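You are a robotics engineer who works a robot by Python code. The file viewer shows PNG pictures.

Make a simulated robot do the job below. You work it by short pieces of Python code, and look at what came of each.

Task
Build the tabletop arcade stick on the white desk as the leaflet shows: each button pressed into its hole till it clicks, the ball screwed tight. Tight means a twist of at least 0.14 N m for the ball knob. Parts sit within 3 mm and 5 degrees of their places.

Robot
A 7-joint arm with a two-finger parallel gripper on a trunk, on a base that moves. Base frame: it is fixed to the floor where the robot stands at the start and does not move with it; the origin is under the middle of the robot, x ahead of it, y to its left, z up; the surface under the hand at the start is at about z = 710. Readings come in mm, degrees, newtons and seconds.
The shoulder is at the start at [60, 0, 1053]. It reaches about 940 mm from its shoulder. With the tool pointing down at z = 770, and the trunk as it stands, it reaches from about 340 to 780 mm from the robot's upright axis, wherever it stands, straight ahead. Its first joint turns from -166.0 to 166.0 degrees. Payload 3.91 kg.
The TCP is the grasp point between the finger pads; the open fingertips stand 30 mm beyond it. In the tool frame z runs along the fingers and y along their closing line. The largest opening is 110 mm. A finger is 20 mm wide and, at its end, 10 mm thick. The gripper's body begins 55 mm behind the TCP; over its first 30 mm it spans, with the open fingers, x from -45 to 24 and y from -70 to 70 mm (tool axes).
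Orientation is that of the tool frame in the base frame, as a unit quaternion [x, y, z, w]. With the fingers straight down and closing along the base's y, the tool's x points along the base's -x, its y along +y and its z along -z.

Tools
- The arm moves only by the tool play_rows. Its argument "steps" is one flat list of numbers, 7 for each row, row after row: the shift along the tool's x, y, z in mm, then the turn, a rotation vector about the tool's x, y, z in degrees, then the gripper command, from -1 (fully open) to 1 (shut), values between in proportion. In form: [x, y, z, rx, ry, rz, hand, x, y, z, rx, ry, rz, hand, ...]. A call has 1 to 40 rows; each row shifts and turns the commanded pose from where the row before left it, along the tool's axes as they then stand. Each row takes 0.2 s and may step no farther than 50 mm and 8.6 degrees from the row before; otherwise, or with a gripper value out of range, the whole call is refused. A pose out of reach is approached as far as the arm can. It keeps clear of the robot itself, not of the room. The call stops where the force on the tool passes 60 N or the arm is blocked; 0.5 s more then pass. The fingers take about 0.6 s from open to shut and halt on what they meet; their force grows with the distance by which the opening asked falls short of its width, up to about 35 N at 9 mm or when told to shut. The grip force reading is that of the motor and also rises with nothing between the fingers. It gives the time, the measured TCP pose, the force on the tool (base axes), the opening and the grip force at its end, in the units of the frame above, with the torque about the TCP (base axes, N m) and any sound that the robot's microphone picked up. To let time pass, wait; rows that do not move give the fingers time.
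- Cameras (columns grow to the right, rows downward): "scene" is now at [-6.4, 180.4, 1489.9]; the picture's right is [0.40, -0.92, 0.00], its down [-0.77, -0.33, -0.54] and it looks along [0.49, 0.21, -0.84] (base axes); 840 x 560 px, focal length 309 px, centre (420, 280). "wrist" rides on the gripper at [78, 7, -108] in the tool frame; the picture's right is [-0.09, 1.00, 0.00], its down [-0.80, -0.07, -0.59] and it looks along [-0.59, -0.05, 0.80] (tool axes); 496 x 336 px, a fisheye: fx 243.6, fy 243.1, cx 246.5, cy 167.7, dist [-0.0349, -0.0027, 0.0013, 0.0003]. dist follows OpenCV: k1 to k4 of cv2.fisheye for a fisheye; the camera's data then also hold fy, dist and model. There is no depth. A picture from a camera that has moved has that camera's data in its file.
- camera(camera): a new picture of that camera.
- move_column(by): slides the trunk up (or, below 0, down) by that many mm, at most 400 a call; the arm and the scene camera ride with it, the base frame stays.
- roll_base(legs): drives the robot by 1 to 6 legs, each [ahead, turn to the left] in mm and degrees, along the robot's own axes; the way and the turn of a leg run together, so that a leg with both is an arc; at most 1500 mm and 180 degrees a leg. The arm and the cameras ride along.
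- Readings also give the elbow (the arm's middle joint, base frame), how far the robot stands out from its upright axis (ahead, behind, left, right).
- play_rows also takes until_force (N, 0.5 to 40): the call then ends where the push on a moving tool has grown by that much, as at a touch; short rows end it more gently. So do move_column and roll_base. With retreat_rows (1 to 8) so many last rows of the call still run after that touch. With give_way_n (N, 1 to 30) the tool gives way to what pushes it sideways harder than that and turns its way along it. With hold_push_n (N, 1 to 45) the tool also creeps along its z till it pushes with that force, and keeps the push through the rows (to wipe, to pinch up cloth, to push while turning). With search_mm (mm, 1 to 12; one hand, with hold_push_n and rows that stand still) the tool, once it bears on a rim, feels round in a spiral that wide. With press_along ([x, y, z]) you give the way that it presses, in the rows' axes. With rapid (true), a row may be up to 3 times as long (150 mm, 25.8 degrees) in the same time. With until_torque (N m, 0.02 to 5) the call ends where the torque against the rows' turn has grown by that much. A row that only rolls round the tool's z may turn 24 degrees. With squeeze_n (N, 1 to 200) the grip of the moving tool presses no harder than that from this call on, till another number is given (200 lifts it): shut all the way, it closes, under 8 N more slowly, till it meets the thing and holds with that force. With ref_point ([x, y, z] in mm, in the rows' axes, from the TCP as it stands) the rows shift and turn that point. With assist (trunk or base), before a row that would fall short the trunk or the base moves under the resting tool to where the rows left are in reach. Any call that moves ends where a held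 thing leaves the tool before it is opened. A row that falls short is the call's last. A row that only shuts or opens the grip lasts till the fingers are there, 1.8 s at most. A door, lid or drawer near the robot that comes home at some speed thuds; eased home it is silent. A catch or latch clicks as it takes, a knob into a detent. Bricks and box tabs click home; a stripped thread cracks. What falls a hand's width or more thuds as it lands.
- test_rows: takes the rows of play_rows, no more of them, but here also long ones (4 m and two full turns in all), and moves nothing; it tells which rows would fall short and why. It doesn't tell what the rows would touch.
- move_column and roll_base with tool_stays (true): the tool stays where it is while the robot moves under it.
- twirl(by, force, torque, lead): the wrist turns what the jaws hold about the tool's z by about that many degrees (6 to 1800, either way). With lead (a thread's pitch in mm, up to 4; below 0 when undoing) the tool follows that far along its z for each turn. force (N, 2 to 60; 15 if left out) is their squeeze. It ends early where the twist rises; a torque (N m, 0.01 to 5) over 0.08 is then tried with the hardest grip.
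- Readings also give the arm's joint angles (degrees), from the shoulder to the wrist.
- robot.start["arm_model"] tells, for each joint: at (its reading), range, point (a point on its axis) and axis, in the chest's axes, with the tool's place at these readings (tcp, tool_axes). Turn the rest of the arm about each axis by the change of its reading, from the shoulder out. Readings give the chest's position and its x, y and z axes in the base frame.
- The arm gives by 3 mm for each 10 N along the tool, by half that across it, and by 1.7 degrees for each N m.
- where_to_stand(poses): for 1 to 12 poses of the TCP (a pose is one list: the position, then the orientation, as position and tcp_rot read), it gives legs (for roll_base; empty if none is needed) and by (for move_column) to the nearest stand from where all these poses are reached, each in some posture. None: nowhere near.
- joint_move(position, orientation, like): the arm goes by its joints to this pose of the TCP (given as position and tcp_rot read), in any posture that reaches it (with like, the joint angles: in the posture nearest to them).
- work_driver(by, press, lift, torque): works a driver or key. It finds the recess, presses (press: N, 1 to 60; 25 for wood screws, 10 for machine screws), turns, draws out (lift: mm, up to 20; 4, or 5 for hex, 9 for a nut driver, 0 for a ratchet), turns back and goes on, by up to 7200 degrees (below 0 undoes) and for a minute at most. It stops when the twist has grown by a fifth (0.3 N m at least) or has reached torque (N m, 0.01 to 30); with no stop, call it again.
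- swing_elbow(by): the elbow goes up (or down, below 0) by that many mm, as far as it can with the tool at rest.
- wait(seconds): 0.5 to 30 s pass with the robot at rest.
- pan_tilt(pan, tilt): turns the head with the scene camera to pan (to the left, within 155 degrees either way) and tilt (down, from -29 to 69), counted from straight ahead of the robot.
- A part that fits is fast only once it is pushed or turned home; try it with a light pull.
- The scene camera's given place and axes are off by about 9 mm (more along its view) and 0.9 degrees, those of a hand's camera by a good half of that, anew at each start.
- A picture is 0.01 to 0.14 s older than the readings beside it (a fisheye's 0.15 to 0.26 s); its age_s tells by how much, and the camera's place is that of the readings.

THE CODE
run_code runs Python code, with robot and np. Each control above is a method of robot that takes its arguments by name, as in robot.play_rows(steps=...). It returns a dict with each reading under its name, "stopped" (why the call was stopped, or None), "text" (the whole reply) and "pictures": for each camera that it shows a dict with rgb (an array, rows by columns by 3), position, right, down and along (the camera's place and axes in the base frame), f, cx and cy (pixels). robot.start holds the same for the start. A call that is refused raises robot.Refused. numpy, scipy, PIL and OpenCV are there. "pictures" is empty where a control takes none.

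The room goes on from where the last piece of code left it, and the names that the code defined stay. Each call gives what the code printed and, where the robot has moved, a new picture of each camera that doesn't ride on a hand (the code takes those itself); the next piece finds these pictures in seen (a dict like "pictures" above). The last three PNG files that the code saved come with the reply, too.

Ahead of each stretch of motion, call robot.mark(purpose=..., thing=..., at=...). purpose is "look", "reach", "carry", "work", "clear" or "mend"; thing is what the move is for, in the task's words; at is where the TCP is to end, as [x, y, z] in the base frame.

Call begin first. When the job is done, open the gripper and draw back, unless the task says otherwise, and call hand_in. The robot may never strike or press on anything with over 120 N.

Request:
begin()

```text
The code runs in /workdir/runs/start0.
time_s: 0.0
position: [306.7, 274.6, 1077.2]
tcp_rot: [0.0, 1.0, 0.0, -0.001]
ft_force: [0.4, -0.1, -1.0]
torque: [-0.01, 0.0, 0.0]
width: 110.0
grasp_force: 0.1
joint angles: [-21.7, 2.2, 27.0, 119.4, -1.1, 58.7, 49.3]
elbow: [99.8, 32.5, 1431.9]
trunk travel left (down, up): [-498.0, 112.0]
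robot x, y, heading: [1.1, -0.4, -0.1]
stands out: [364.0, 250.0, 345.0, 258.0]
chest position: [-0.7, 0.7, 1053.2]
chest axes: [[1.0, 0.0, 0.0], [0.0, 1.0, -0.0002], [0.0, 0.0002, 1.0]]
head pan, tilt: [23.3, 57.5]
at 0 s; pictures: scene
```

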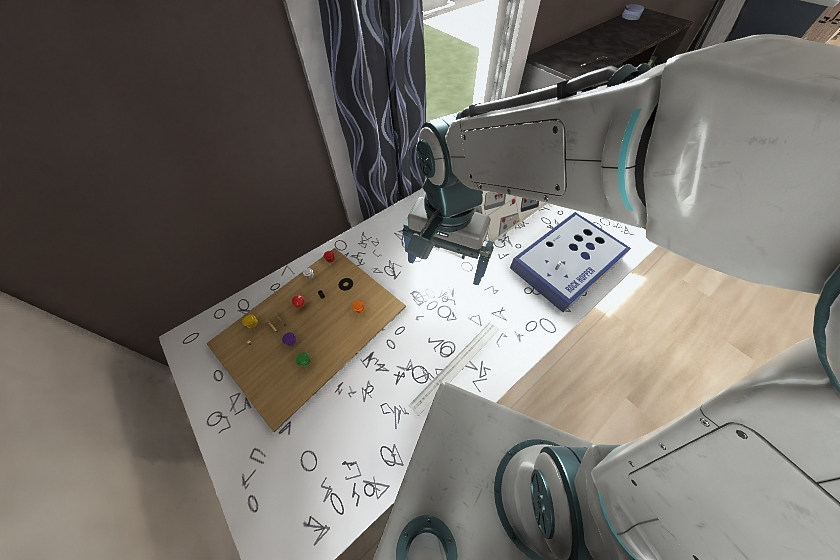

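```python
from PIL import Image
import cv2, json
print(robot.start.keys())
print(robot.start['arm_model'])
r=robot.camera(camera='scene'); s=r['pictures']['scene']
print({k:v for k,v in s.items() if k!='rgb'})
w=robot.camera(camera='wrist')['pictures']['wrist']
print({k:v for k,v in w.items() if k!='rgb'})
def crop(p,box,sc,name):
    im=Image.fromarray(p['rgb']).crop(box); im=im.resize((int(im.width*sc),int(im.height*sc)),Image.LANCZOS); im.save(name)
crop(s,(190,230,420,440),5,'a.png')
crop(s,(460,170,660,320),6,'b.png')
crop(w,(0,0,496,336),2,'c.png')
```

```text
dict_keys(['stopped', 'text', 'time_s', 'position', 'tcp_rot', 'ft_force', 'torque', 'width', 'grasp_force', 'joint angles', 'elbow', 'trunk travel left (down, up)', 'robot x, y, heading', 'stands out', 'chest position', 'chest axes', 'head pan, tilt', 'pictures', 'arm_model'])
{'at': [-21.72, 2.16, 26.96, 119.37, -1.14, 58.71, 49.25], 'range': [[-164.0, 164.0], [-84.0, 118.0], [-147.0, 147.0], [2.0, 147.0], [-164.0, 164.0], [-115.0, 115.0], [-172.0, 172.0]], 'point': [[60.0, -0.1, -159.9], [60.0, -0.2, 0.1], [64.0, 1.4, 114.0], [98.2, 33.5, 378.5], [174.1, 120.3, 352.7], [306.8, 274.4, 229.1], [306.8, 274.5, 159.1]], 'axis': [[0.0, 0.0002, -1.0], [-0.37, 0.929, 0.0001], [0.035, 0.0138, 0.9993], [-0.7507, 0.6605, 0.0172], [0.5578, 0.6474, -0.5193], [-0.7576, 0.6528, 0.0001], [0.0, 0.0002, -1.0]], 'slides': [False, False, False, False, False, False, False], 'tcp': [306.8, 274.5, 24.1], 'tool_axes': [[-1.0, 0.0, 0.0], [0.0, 1.0, 0.0002], [0.0, 0.0002, -1.0]]}
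{'position': array([  -6.4,  180.4, 1489.9]), 'right': array([ 3.956e-01, -9.184e-01,  1.000e-04]), 'down': array([-0.7745, -0.3337, -0.5374]), 'along': array([ 0.4936,  0.2125, -0.8434]), 'f': 308.8, 'cx': 420.0, 'cy': 280.0, 'age_s': 0.032}
{'position': array([ 229.2,  282. , 1185.7]), 'right': array([8.810e-02, 9.961e-01, 6.000e-04]), 'down': array([ 0.8006, -0.0711,  0.595 ]), 'along': array([ 0.5926, -0.052 , -0.8037]), 'f': 243.6, 'cx': 246.5, 'cy': 167.7, 'fy': 243.1, 'dist': array([-0.0349, -0.0027,  0.0013,  0.0003]), 'model': 'fisheye', 'age_s': 0.169}
at 0 s; pictures: a.png, b.png, c.png
```

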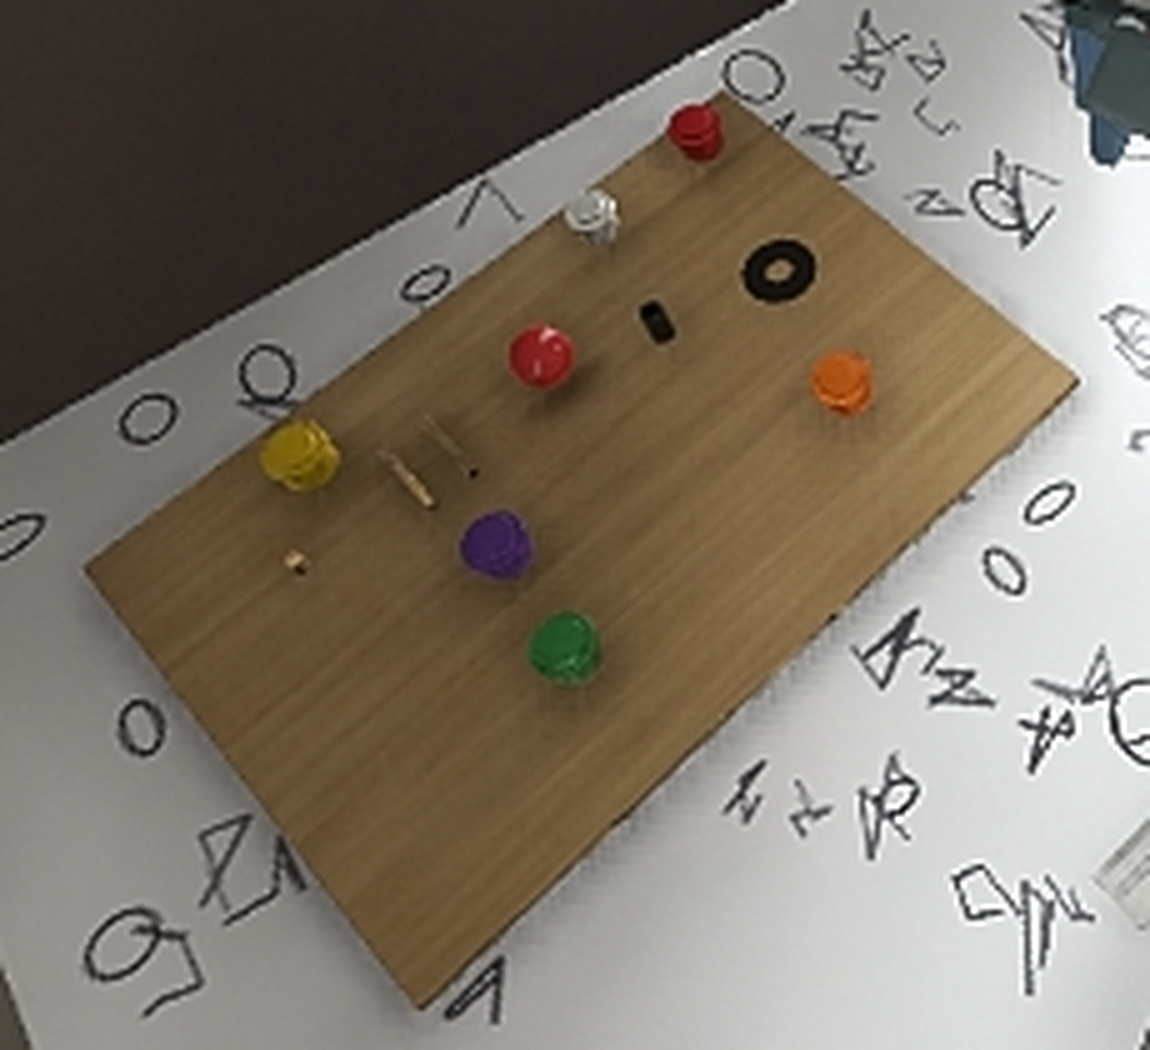

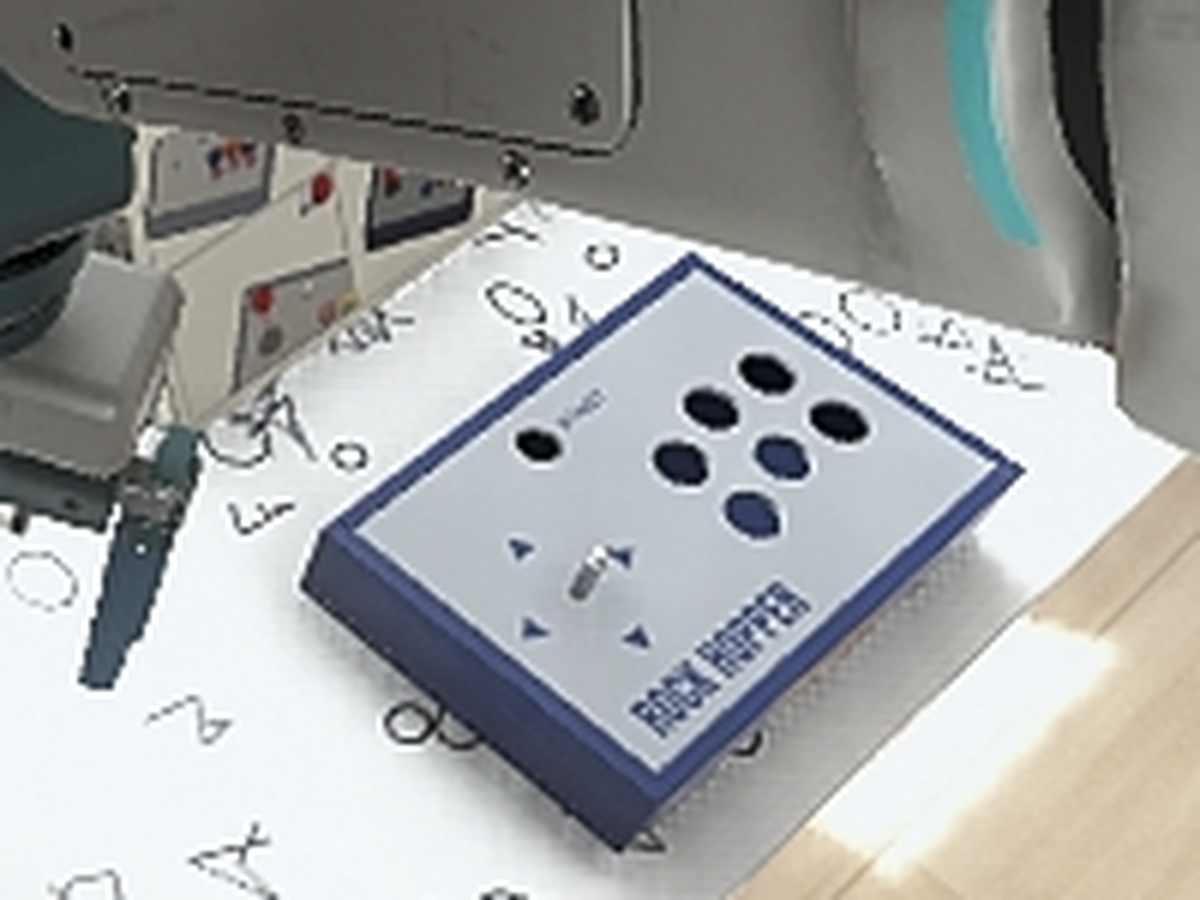

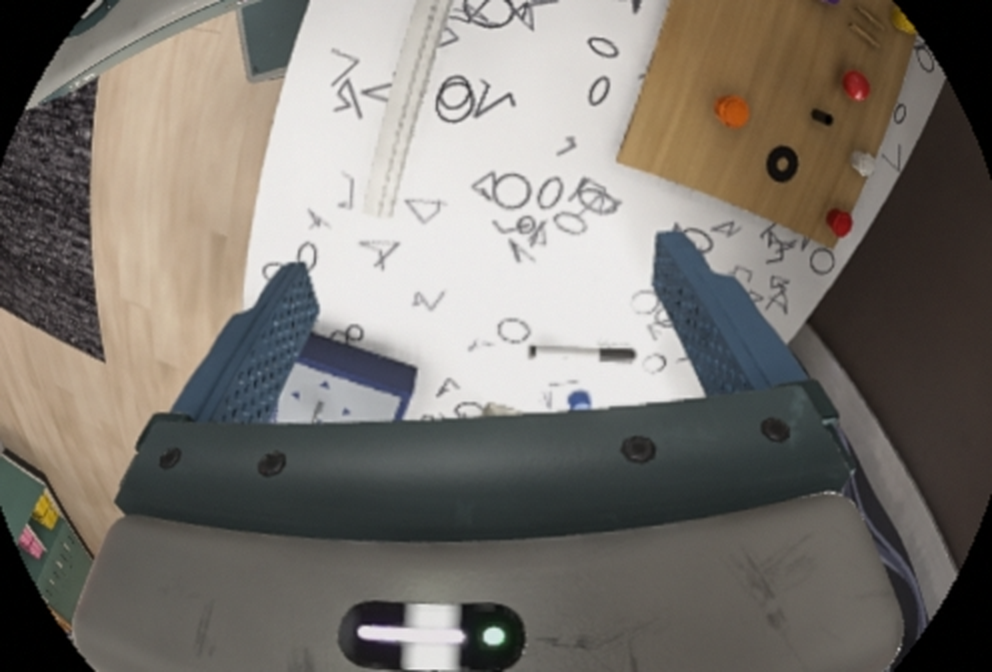

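```python
from scipy.spatial.transform import Rotation as Rot
def ray(p,u,v):
    if p.get('model')=='fisheye':
        K=np.array([[p['f'],0,p['cx']],[0,p['fy'],p['cy']],[0,0,1]])
        xd=(u-p['cx'])/p['f']; yd=(v-p['cy'])/p['fy']; td=np.hypot(xd,yd); t=td; k=p['dist']
        for i in range(20):
            t=td/(1+k[0]*t**2+k[1]*t**4+k[2]*t**6+k[3]*t**8)
        d=np.array([np.sin(t)*xd/max(td,1e-9),np.sin(t)*yd/max(td,1e-9),np.cos(t)])
    else:
        d=np.array([(u-p['cx'])/p['f'],(v-p['cy'])/p['f'],1.])
    D=d[0]*np.array(p['right'])+d[1]*np.array(p['down'])+d[2]*np.array(p['along'])
    return D/np.linalg.norm(D)
def hit(p,u,v,z):
    D=ray(p,u,v); o=np.array(p['position']); return o+D*(z-o[2])/D[2]
def proj(p,X):
    d=np.asarray(X,float)-p['position']
    x=d@p['right'];y=d@p['down'];z=d@p['along']
    if p.get('model')=='fisheye':
        r=np.hypot(x,y); t=np.arctan2(r,z); k=p['dist']
        td=t*(1+k[0]*t**2+k[1]*t**4+k[2]*t**6+k[3]*t**8)
        return np.stack([p['cx']+p['f']*td*x/np.maximum(r,1e-9),p['cy']+p['fy']*td*y/np.maximum(r,1e-9)],-1)
    return np.stack([p['cx']+p['f']*x/z,p['cy']+p['f']*y/z],-1)
def tri(obs):
    A=np.zeros((3,3));b=np.zeros(3)
    for p,u,v in obs:
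        D=ray(p,u,v);M=np.eye(3)-np.outer(D,D);A+=M;b+=M@p['position']
    X=np.linalg.solve(A,b)
    return X,[np.round(proj(p,X)-[u,v],1) for p,u,v in obs]
np.set_printoptions(precision=1,suppress=True)
s0=s;w0=w
for n,(u,v),z in [('deskL',(160,338),710),('desk near',(375,555),710),('desk near2',(497,402),710),('desk near3',(657,248),710),('desk far',(362,222),710),('desk left near',(240,558),710),
 ('board1',(207,344),720),('board2',(335,249),720),('board3',(406,306),720),('board4',(274,431),720),
 ('case1',(515,257),760),('case2',(575,212),760),('case3',(631,248),760),('case4',(569,304),760),('case4b',(563,312),710),('stick',(556,269),760),('leaflet1',(492,241),710),('leaflet2',(548,203),710)]:
    print(n,hit(s,u,v,z))
for n,a,b in [('orange',(358.5,306),(366.5,55.5)),('ball',(298.2,301.3),(428,42.7)),('washer',(345.7,284.2),(391,82)),('red',(329,256),(420,111)),('board3',(406,306),(309,80)),('case',(515,257),(208.5,184))]:
    print(n,tri([(s,*a),(w,*b)]))
print(hit(w,290,200,720),hit(w,266,176,715),hit(w,317,177,715))
def ortho(p,x0,x1,y0,y1,z,sc):
    # picture up = +x, left = +y
    xs=np.arange(x1,x0,-1/sc); ys=np.arange(y1,y0,-1/sc)
    X,Y=np.meshgrid(xs,ys,indexing='ij')
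    P=np.stack([X,Y,np.full_like(X,z)],-1)
    uv=proj(p,P).astype(np.float32)
    return cv2.remap(p['rgb'],uv[...,0],uv[...,1],cv2.INTER_CUBIC)
Image.fromarray(ortho(s,-300,1100,-600,900,710,0.8)).save('a.png')
```

```text
deskL [  6.  942.7 710. ]
desk near [-156.1  209.4  710. ]
desk near2 [205.1  70.8 710. ]
desk near3 [ 862.5 -272.9  710. ]
desk far [586.8 650.6 710. ]
desk left near [-261.6  443.3  710. ]
board1 [ 42.1 806.8 720. ]
board2 [444.6 666.8 720. ]
board3 [349.2 376.2 720. ]
board4 [-56.6 516.9 720. ]
case1 [605.1 139.3 760. ]
case2 [862.1   4.2 760. ]
case3 [ 775.9 -172.2  760. ]
case4 [508.4 -31.2 760. ]
case4b [511.1 -34.2 710. ]
stick [609.4  20.9 760. ]
leaflet1 [681.1 221.1 710. ]
leaflet2 [928.9  87.  710. ]
orange (array([306.1, 513.5, 711.5]), [array([-2.4, -3.2]), array([-4.8, -2.7])])
ball (array([248. , 667.4, 732.8]), [array([-1.6, -4.5]), array([-4.2, -4.5])])
washer (array([357.8, 582.6, 714.2]), [array([-1.4, -4. ]), array([-3.8, -4.2])])
red (array([403.4, 650.4, 763. ]), [array([ 0. , -4.2]), array([-2.1, -5.2])])
board3 (array([396.5, 411. , 618.2]), [array([-2.5, -1.1]), array([-3.5,  0. ])])
case (array([671.3, 134.7, 666.7]), [array([-1.1,  2.6]), array([0.1, 3.2])])
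[691. 359. 720.] [606.  297.3 715. ] [621.8 428.6 715. ]
at 0 s; pictures: a.png
```

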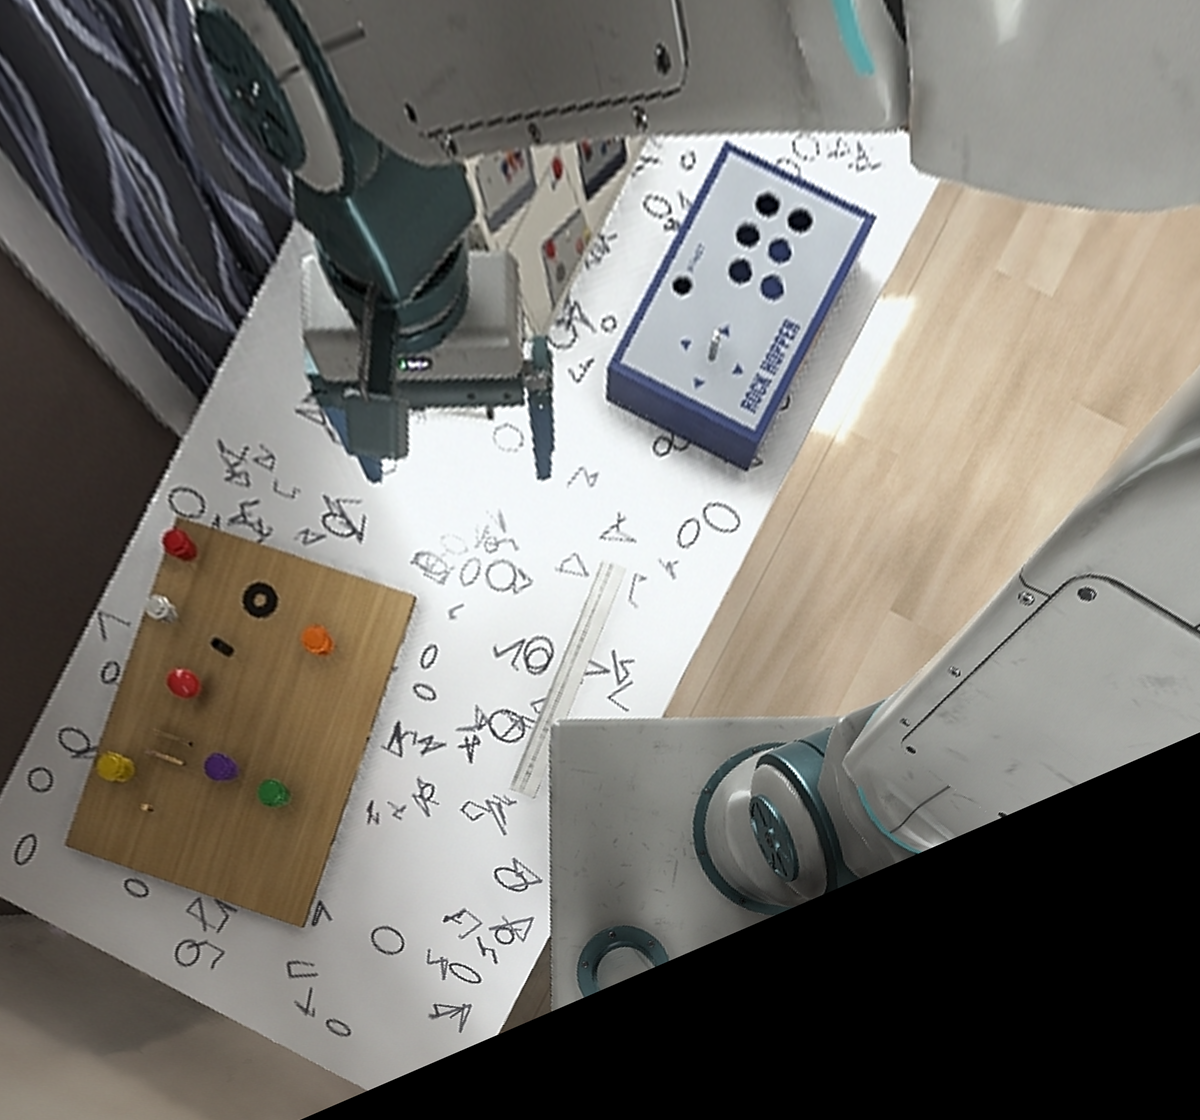

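```python
R0=np.diag([-1.,1,-1])
def Ryaw(y): return Rot.from_euler('z',y,degrees=True).as_matrix()@R0
def quat(R): return [float(v) for v in Rot.from_matrix(R).as_quat()]
px={'yellow':(249.5,321.3),'purple':(289,339.3),'green':(303,359.5),'orange':(358.3,306),'red':(329,255.7),'white':(308,272.5),'ball':(298.2,301.3),'sleeve':(321.5,294.5),'washer':(345.7,284.2)}
P0={}
for n,(u,v) in px.items():
    P0[n]=hit(s0,u,v,722 if n=='washer' else 740); print(n,P0[n],np.hypot(P0[n][0]-60,P0[n][1]).round())
hp={'start':(538,445),'t1':(680,463),'t2':(710,410),'t3':(766,372),'b1':(752,513),'b2':(782,457),'b3':(838,422),'shaft':(578,592)}
for n,(u,v) in hp.items():
    P0[n]=hit(s0,460+u/6-0.5,170+v/6-0.5,760); print(n,P0[n],np.hypot(P0[n][0]-60,P0[n][1]).round())
poses=[[*map(float,P0[n][:2]),765.,*quat(Ryaw(62))] for n in ['yellow','red','white','green']]+[[*map(float,P0[n][:2]),800.,*quat(Ryaw(30))] for n in ['t3','b3']]+[[691.,359.,755.,*quat(Ryaw(40))]]
print(robot.where_to_stand(poses=poses)['text'])
for p in poses: print(np.array(p[:3]),robot.where_to_stand(poses=[p])['text'])
```

```text
yellow [134.2 733.4 740. ] 737.0
purple [133.9 606.6 740. ] 611.0
green [103.8 542.9 740. ] 545.0
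orange [288.4 490.9 740. ] 541.0
red [403.6 657.2 740. ] 742.0
white [326.8 680.4 740. ] 731.0
ball [235.6 650.3 740. ] 674.0
sleeve [279.4 603.2 740. ] 642.0
washer [343.7 567.6 722. ] 635.0
start [695.5  56.5 760. ] 638.0
t1 [712.  -11.1 760. ] 652.0
t2 [753.4 -19.9 760. ] 694.0
t3 [791.3 -43.  760. ] 733.0
b1 [694.  -48.4 760. ] 636.0
b2 [736.2 -57.6 760. ] 679.0
b3 [771.1 -81.  760. ] 716.0
shaft [612.2  21.9 760. ] 553.0
legs: [[0.0, 18.4], [237.2, 0.0], [0.0, 11.6]]
by: 0.0
[134.2 733.4 765. ] legs: [[0.0, 45.0], [212.1, 0.0], [0.0, 15.0]]
by: 0.0
[403.6 657.2 765. ] legs: [[0.0, 26.6], [167.7, 0.0], [0.0, -11.6]]
by: 0.0
[326.8 680.4 765. ] legs: [[0.0, 26.6], [167.7, 0.0], [0.0, 3.4]]
by: 0.0
[103.8 542.9 765. ] legs: []
by: 0.0
[791.3 -43.  800. ] legs: [[150.0, 0.0]]
by: 0.0
[771.1 -81.  800. ] legs: [[150.0, 0.0]]
by: 0.0
[691. 359. 755.] legs: [[225.0, 0.0]]
by: 0.0
at 0 s; pictures: scene
```

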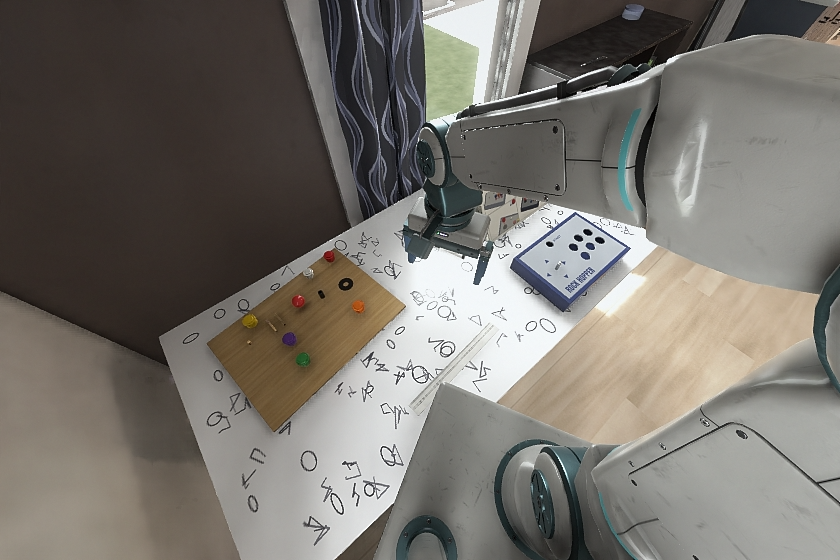

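```python
ST={'pos':np.array(robot.start['position'],float),'R':Rot.from_quat(robot.start['tcp_rot']).as_matrix(),'g':-1.0,'last':robot.start}
def upd(r):
    if 'position' in r:
        ST['pos']=np.array(r['position'],float); ST['R']=Rot.from_quat(r['tcp_rot']).as_matrix(); ST['last']=r
    return r
def gw(wd): return float(np.clip(1-2*wd/110.,-1,1))
def plan(wps,vmax=42,wmax=8.0,acc=14,blend=40,p0=None,Rs=None,g0=None):
    """wps: list of (pos,R,g). Rounded corners, eased start and end."""
    p0=ST['pos'] if p0 is None else p0; Rs=ST['R'] if Rs is None else Rs; g0=ST['g'] if g0 is None else g0
    P=[np.array(p0,float)];Rr=[Rs];G=[g0]
    for p,R,g in wps:
        P.append(np.array(p,float));Rr.append(Rr[-1] if R is None else R);G.append(G[-1] if g is None else g)
    n=len(P)-1
    rv=[Rot.from_matrix(Rr[i].T@Rr[i+1]).as_rotvec() for i in range(n)]
    L=np.array([max(np.linalg.norm(P[i+1]-P[i]),np.degrees(np.linalg.norm(rv[i]))*vmax/wmax,1e-3) for i in range(n)])
    S=np.r_[0,np.cumsum(L)]
    bl=blend if hasattr(blend,'__len__') else [blend]*(n-1)
    B=[0]+[min(bl[i-1],L[i-1]*(0.5 if i>1 else 0.9),L[i]*(0.5 if i<n-1 else 0.9)) for i in range(1,n)]+[0]
    def ramp(x,b):
        if b<1e-9: return max(x,0)
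        return 0 if x<-b else (x if x>b else (x+b)**2/(4*b))
    def at(s):
        p=P[0].copy();R=Rr[0].copy();g=G[0]
        for i in range(n):
            f=(ramp(s-S[i],B[i])-ramp(s-S[i+1],B[i+1]))/L[i]
            p=p+f*(P[i+1]-P[i]);R=R@Rot.from_rotvec(f*rv[i]).as_matrix();g+=f*(G[i+1]-G[i])
        return p,R,g
    tot=S[-1]; v=min(vmax,np.sqrt(tot*acc)); T=tot/v+v/acc; N=max(1,int(np.ceil(T)))
    def sof(t):
        ta=v/acc
        if t<ta: return .5*acc*t*t
        if t>T-ta: return tot-.5*acc*(T-t)**2
        return .5*acc*ta*ta+v*(t-ta)
    rows=[];pp,Rp=P[0],Rr[0]
    for k in range(1,N+1):
        p,R,g=at(sof(T*k/N))
        rows.append([*(Rp.T@(p-pp)),*np.degrees(Rot.from_matrix(Rp.T@R).as_rotvec()),float(np.clip(g,-1,1))]);pp,Rp=p,R
    return np.array(rows)
def flat(rows): return [round(float(x),4) for x in np.asarray(rows).ravel()]
def brief(r):
    R=ST['R']; 
    print('t',r.get('time_s'),'pos',r['position'],'yaw',round(float(np.degrees(np.arctan2(-R[1,0],-R[0,0]))),1),'z',np.round(R[:,2],3).tolist(),'F',r['ft_force'],'T',r['torque'],'w',r['width'],'gf',r['grasp_force'],'stopped',r['stopped'],'q',r['joint angles'])
    known={'stopped','text','time_s','position','tcp_rot','ft_force','torque','width','grasp_force','joint angles','elbow','trunk travel left (down, up)','robot x, y, heading','stands out','chest position','chest axes','head pan, tilt','pictures'}
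    ex={k:v for k,v in r.items() if k not in known}
    if ex: print('   ',ex)
def play(rows,**kw):
    rows=np.asarray(rows,float)
    r=upd(robot.play_rows(steps=flat(rows),**kw)); ST['g']=float(rows[-1][6]); brief(r); return r
def go(wps,kw={},**pk):
    rows=plan(wps,**pk)
    for i in range(0,len(rows),40):
        r=play(rows[i:i+40],**kw)
        if r['stopped']: break
    return r
W=[];SC=[]
def wpic(n=3):
    ps=[robot.camera(camera='wrist') for i in range(n+1)]
    p=dict(ps[-1]['pictures']['wrist']); p['rgb']=np.mean([q['pictures']['wrist']['rgb'] for q in ps[1:]],0).round().astype(np.uint8)
    p['tcp']=ST['pos'].copy();p['R']=ST['R'].copy();p['width']=ST['last']['width'];p['keys']=list(ps[-1].keys());W.append(p);return p
def spic(n=3):
    ps=[robot.camera(camera='scene')['pictures']['scene'] for i in range(n)]
    p=dict(ps[-1]); p['rgb']=np.mean([q['rgb'] for q in ps],0).round().astype(np.uint8);SC.append(p);return p
w0=wpic();s0=spic();print(w0['keys'])
rows=plan([([630,-60,1020],Ryaw(92),-1)])
print(len(rows),robot.test_rows(steps=flat(rows))['text'])
robot.mark(purpose='look',thing='arcade stick case and leaflet',at=[630,-60,1020])
r=play(rows);print(r['text'])
w=wpic();s=spic()
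crop(w,(0,0,496,336),2.5,'a.png');crop(s,(400,120,660,320),5,'b.png')
```

```text
['stopped', 'text', 'taken', 'pictures']
15 every row is in reach
t 3.5 pos [629.7, -60.0, 1020.7] yaw 92.1 z [-0.001, 0.004, -1.0] F [-0.5, 0.0, 0.1] T [0.0, -0.03, 0.0] w 110.0 gf 0.1 stopped None q [17.3, 34.9, 17.1, 82.6, -10.5, 64.2, -90.6]
    {"joints allow a turn about the tool's z of": [310.0, -110.0]}
time_s: 3.5
position: [629.7, -60.0, 1020.7]
tcp_rot: [0.72, -0.694, -0.002, -0.001]
ft_force: [-0.5, 0.0, 0.1]
torque: [0.0, -0.03, 0.0]
width: 110.0
grasp_force: 0.1
joint angles: [17.3, 34.9, 17.1, 82.6, -10.5, 64.2, -90.6]
elbow: [297.8, -62.0, 1342.8]
joints allow a turn about the tool's z of: [310.0, -110.0]
trunk travel left (down, up): [-498.0, 112.0]
robot x, y, heading: [1.1, -0.4, -0.1]
stands out: [700.0, 250.0, 269.0, 258.0]
chest position: [-0.9, 0.5, 1053.2]
chest axes: [[1.0, 0.0, 0.0002], [0.0, 1.0, 0.0], [-0.0002, 0.0, 1.0]]
head pan, tilt: [23.3, 57.5]
at 4 s; pictures: scene, a.png, b.png
```

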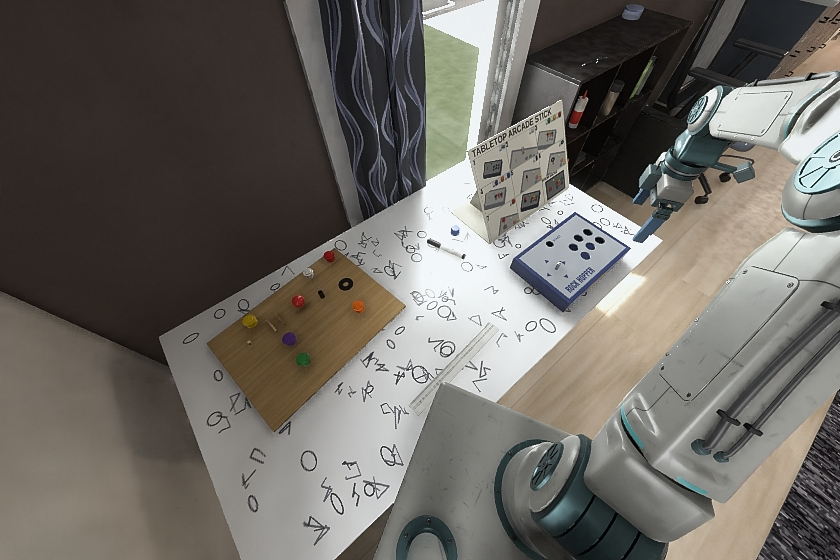

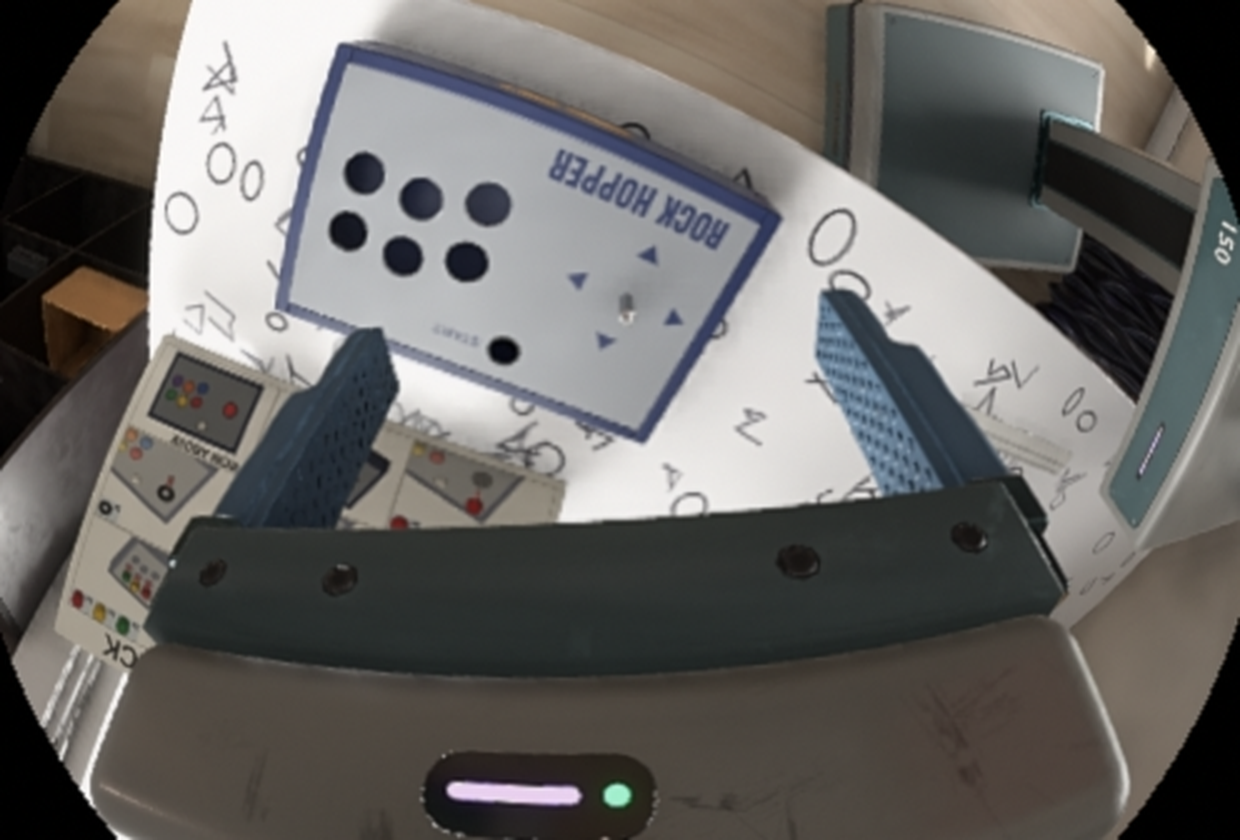

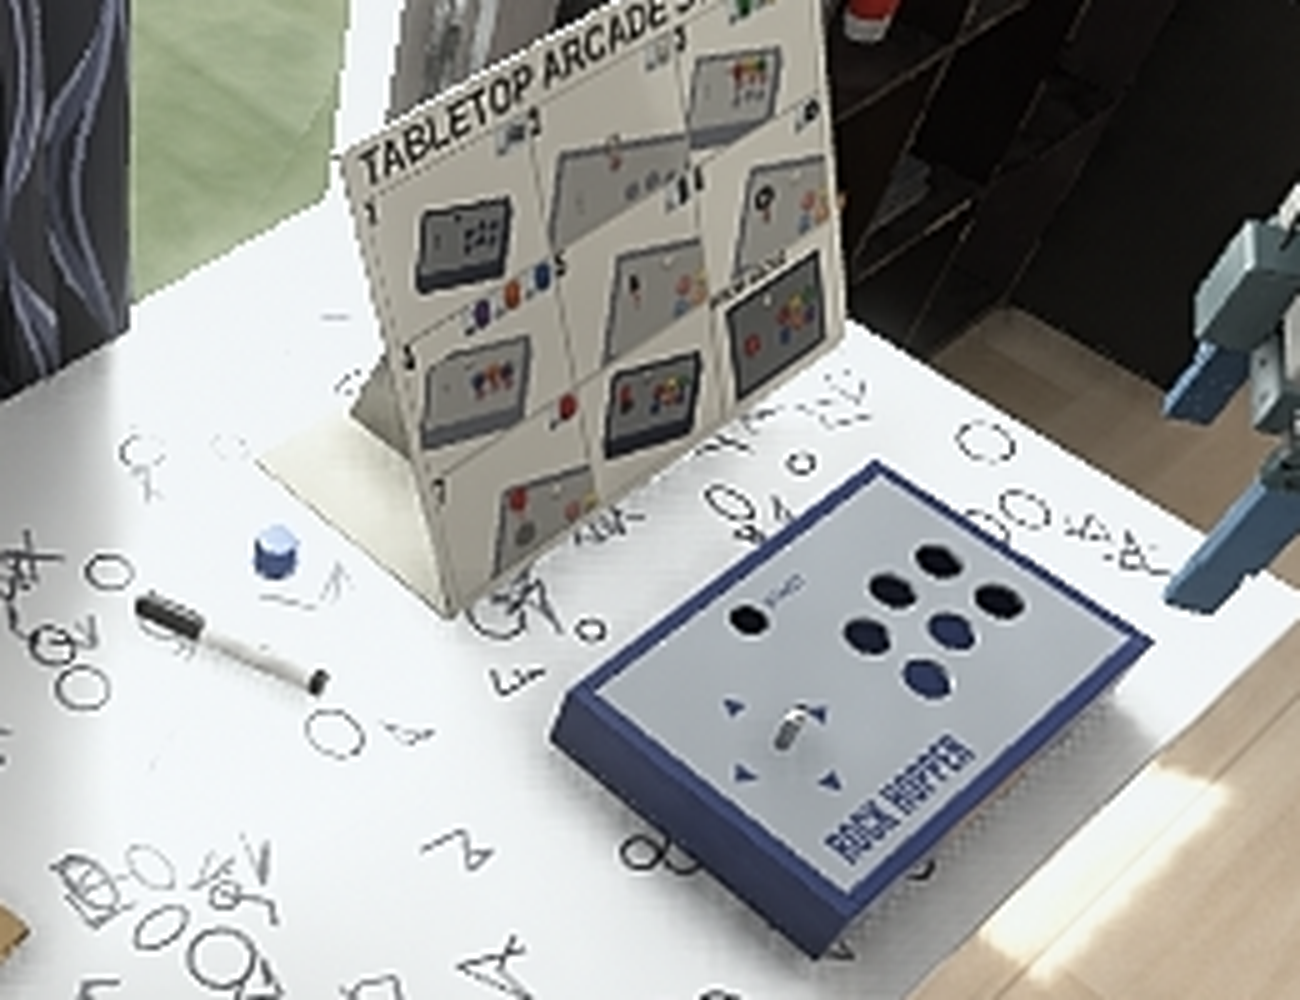

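```python
s1=s;w1=w
crop(s,(455,85,585,250),7,'a.png')
BL=hit(s,490.5,243.5,710);BR=hit(s,569,187,710)
print(BL,BR,np.linalg.norm(BL-BR))
print('w',hit(w,165/2.5,336/2.5,710),hit(w,565/2.5,482/2.5,710))
e=(BR-BL)/np.linalg.norm(BR-BL)
for (u,v),B in [((468,151),BL),((562,99.5),BR)]:
    D=ray(s,u,v);o=s['position'];t=(B-o)@e/(D@e);X=o+t*D;print(X,X-B,np.linalg.norm(X-B))
for z in [150,200,250,300]:
    print(z,[hit(w,u/2.5,v/2.5,z)[:2] for u,v in [(885,12),(1103,65),(1080,268),(1047,115),(1035,203),(1092,122)]])
for (u,v) in [(1103,492),(1140,535)]:
    for z in [780,800,820,850,880,890]: print(u,v,z,hit(w,u/2.5,v/2.5,z))
print(hit(s,443,382,890),hit(s,443,382,870))
print(tri([(s,443,382),(w,1143/2.5,545/2.5)]))
print([hit(w,u/2.5,v/2.5,710) for u,v in [(500,5),(700,90),(900,208),(1130,398)]])
```

```text
[669.1 222.6 710. ] [1044.    31.3  710. ] 420.9094728601424
w [1074.8   48.4  710. ] [692.9 243.2 710. ]
[737.9 357.5 965.7] [ 68.8 134.9 255.7] 297.1807740758967
[1112.5  165.6  965.2] [ 68.5 134.3 255.2] 296.42519646986676
150 [array([ 187.7, -207.1]), array([-328.3, -222. ]), array([-356.6,  234.6]), array([-179.4,  -79.4]), array([-180.2,  105.7]), array([-310.3,  -92. ])]
200 [array([ 210. , -203.6]), array([-279.5, -217.8]), array([-306.4,  215.5]), array([-138.3,  -82.4]), array([-139. ,   93.2]), array([-262.4,  -94.4])]
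250 [array([ 232.4, -200.1]), array([-230.7, -213.5]), array([-256.2,  196.5]), array([-97.1, -85.5]), array([-97.8,  80.7]), array([-214.6,  -96.8])]
300 [array([ 254.8, -196.6]), array([-182. , -209.3]), array([-206. ,  177.4]), array([-56. , -88.5]), array([-56.6,  68.2]), array([-166.8,  -99.2])]
1103 492 780 [110.5 247.8 780. ]
1103 492 800 [140.1 225.6 800. ]
1103 492 820 [169.7 203.4 820. ]
1103 492 850 [214.  170.1 850. ]
1103 492 880 [258.4 136.8 880. ]
1103 492 890 [273.2 125.7 890. ]
1140 535 780 [-37.3 345.5 780. ]
1140 535 800 [  0.8 317.7 800. ]
1140 535 820 [ 38.9 289.9 820. ]
1140 535 850 [ 95.9 248.2 850. ]
1140 535 880 [153.  206.4 880. ]
1140 535 890 [172.1 192.5 890. ]
[150.4 200.2 890. ] [155.7 200.9 870. ]
(array([153.1, 204.1, 890.4]), [array([-1.4, -2.2]), array([ 1.2, -1.6])])
[array([ 699.8, -168.9,  710. ]), array([571.5, -98.8, 710. ]), array([416. , -16.5, 710. ]), array([ 45.5, 172.7, 710. ])]
at 4 s; pictures: a.png
```

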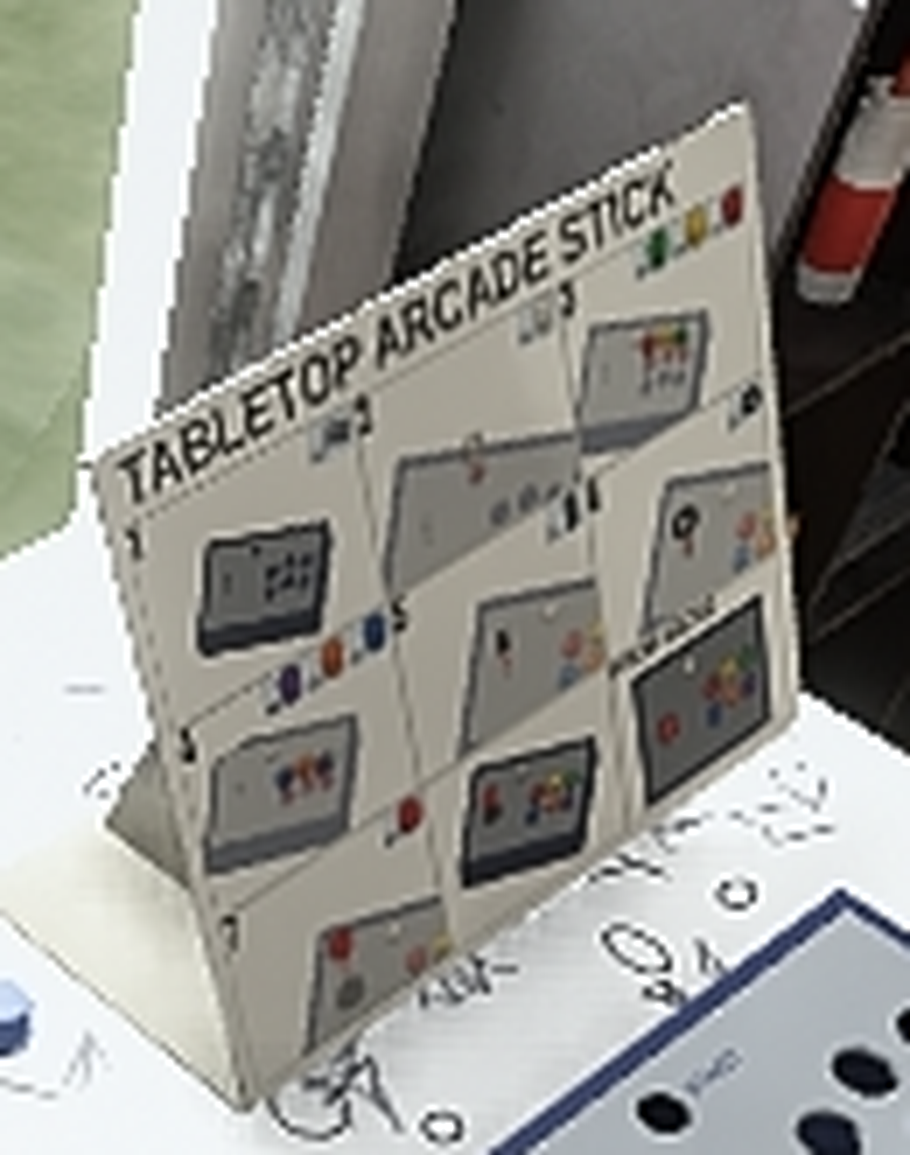

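```python
def rect(p,O,ex,ey,wd,ht,sc):
    a,b=np.meshgrid(np.arange(0,wd,1/sc),np.arange(0,ht,1/sc))
    P=O+a[...,None]*ex+b[...,None]*ey
    uv=proj(p,P).astype(np.float32)
    return cv2.remap(p['rgb'],uv[...,0],uv[...,1],cv2.INTER_LANCZOS4)
up=np.array([68.7,134.6,255.5]);up/=np.linalg.norm(up)
s1=spic(8);w1=wpic(8)
Image.fromarray(rect(s1,BL+up*297,e,-up,420,297,3)).save('a.png')
im=rect(w1,np.array([692.9,243.2,710])+up*297,e,-up,440,297,3)
Image.fromarray(np.clip(im*1.6,0,255).astype(np.uint8)).save('b.png')
```

```text
at 4 s; pictures: a.png, b.png
```

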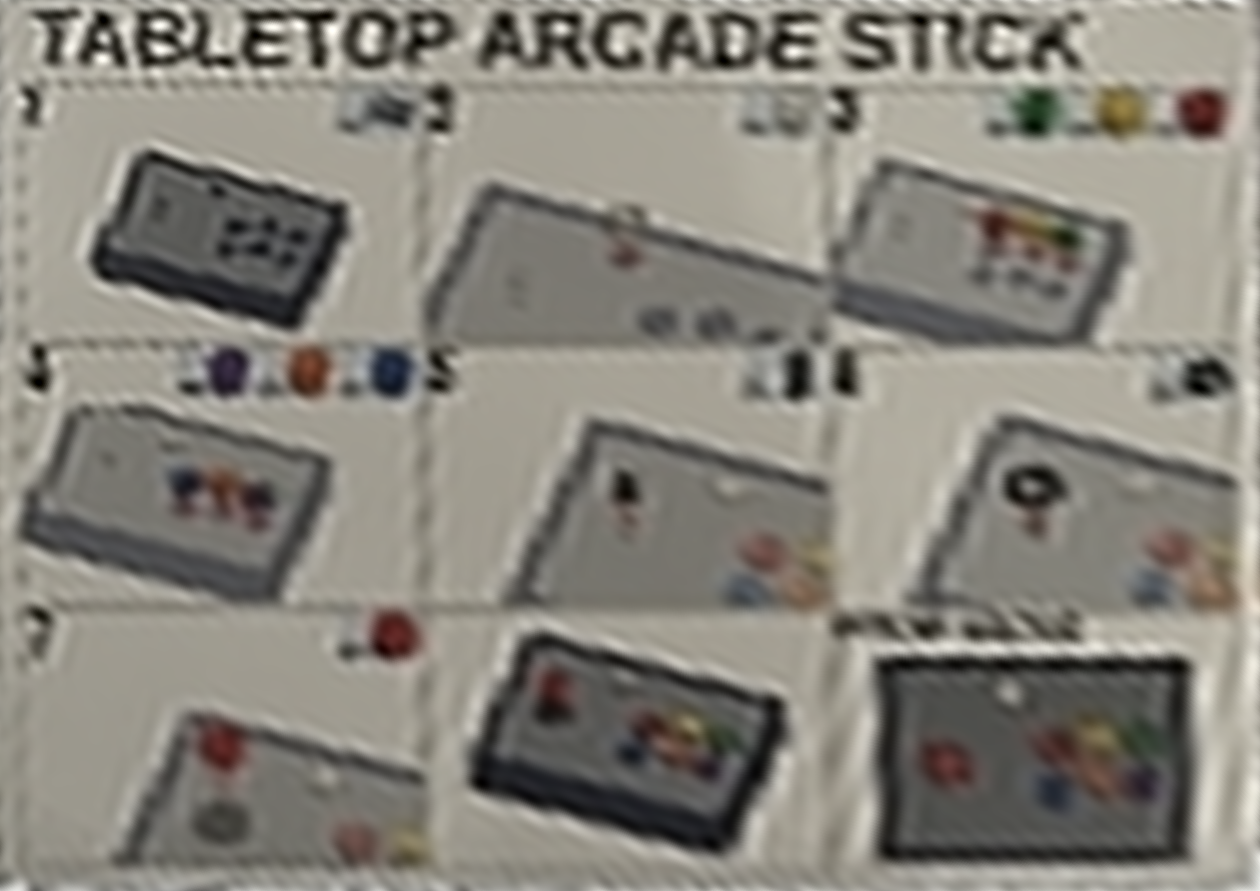

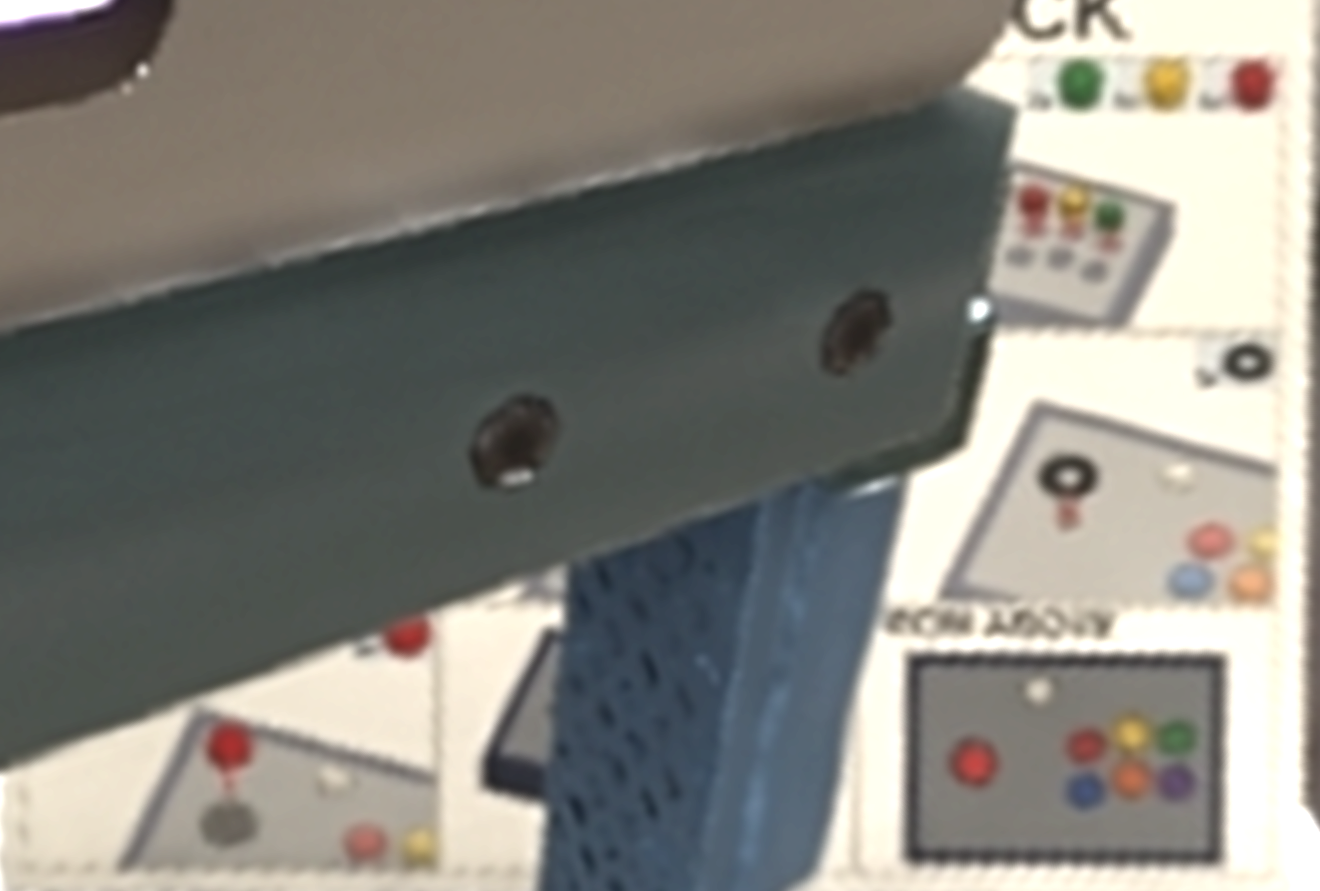

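```python
robot.mark(purpose='reach',thing='white start button',at=[324,565,980])
r=go([([470,330,980],Ryaw(30),-1)])
w2=wpic()
r=upd(robot.roll_base(legs=[[116,33]]));print(r['text'])
w3=wpic();s3=spic()
crop(w2,(0,0,496,230),3,'a.png');crop(w3,(0,0,496,230),3,'b.png')
```

```text
t 7.0 pos [472.1, 330.0, 977.6] yaw 29.9 z [0.002, -0.001, -1.0] F [-0.1, -0.1, -0.6] T [0.0, -0.02, 0.0] w 110.0 gf 0.1 stopped None q [-32.1, 30.5, 9.1, 96.6, -6.1, 53.3, 13.6]
    {"joints allow a turn about the tool's z of": [210.0, -230.0]}
time_s: 9.0
position: [330.9, 564.0, 977.3]
tcp_rot: [-0.518, 0.855, -0.002, 0.002]
ft_force: [0.3, -0.3, -0.2]
torque: [0.01, 0.04, 0.0]
width: 110.0
grasp_force: 0.0
joint angles: [-32.1, 30.6, 9.1, 96.6, -6.1, 53.3, 13.7]
elbow: [253.8, 269.7, 1364.3]
trunk travel left (down, up): [-498.0, 112.0]
robot x, y, heading: [110.1, 35.8, 32.3]
stands out: [529.0, 256.0, 396.0, 258.0]
chest position: [111.7, 32.4, 1053.5]
chest axes: [[0.844, 0.5363, 0.0], [-0.5363, 0.844, -0.0001], [0.0, 0.0001, 1.0]]
head pan, tilt: [23.3, 57.5]
at 9 s; pictures: scene, a.png, b.png
```

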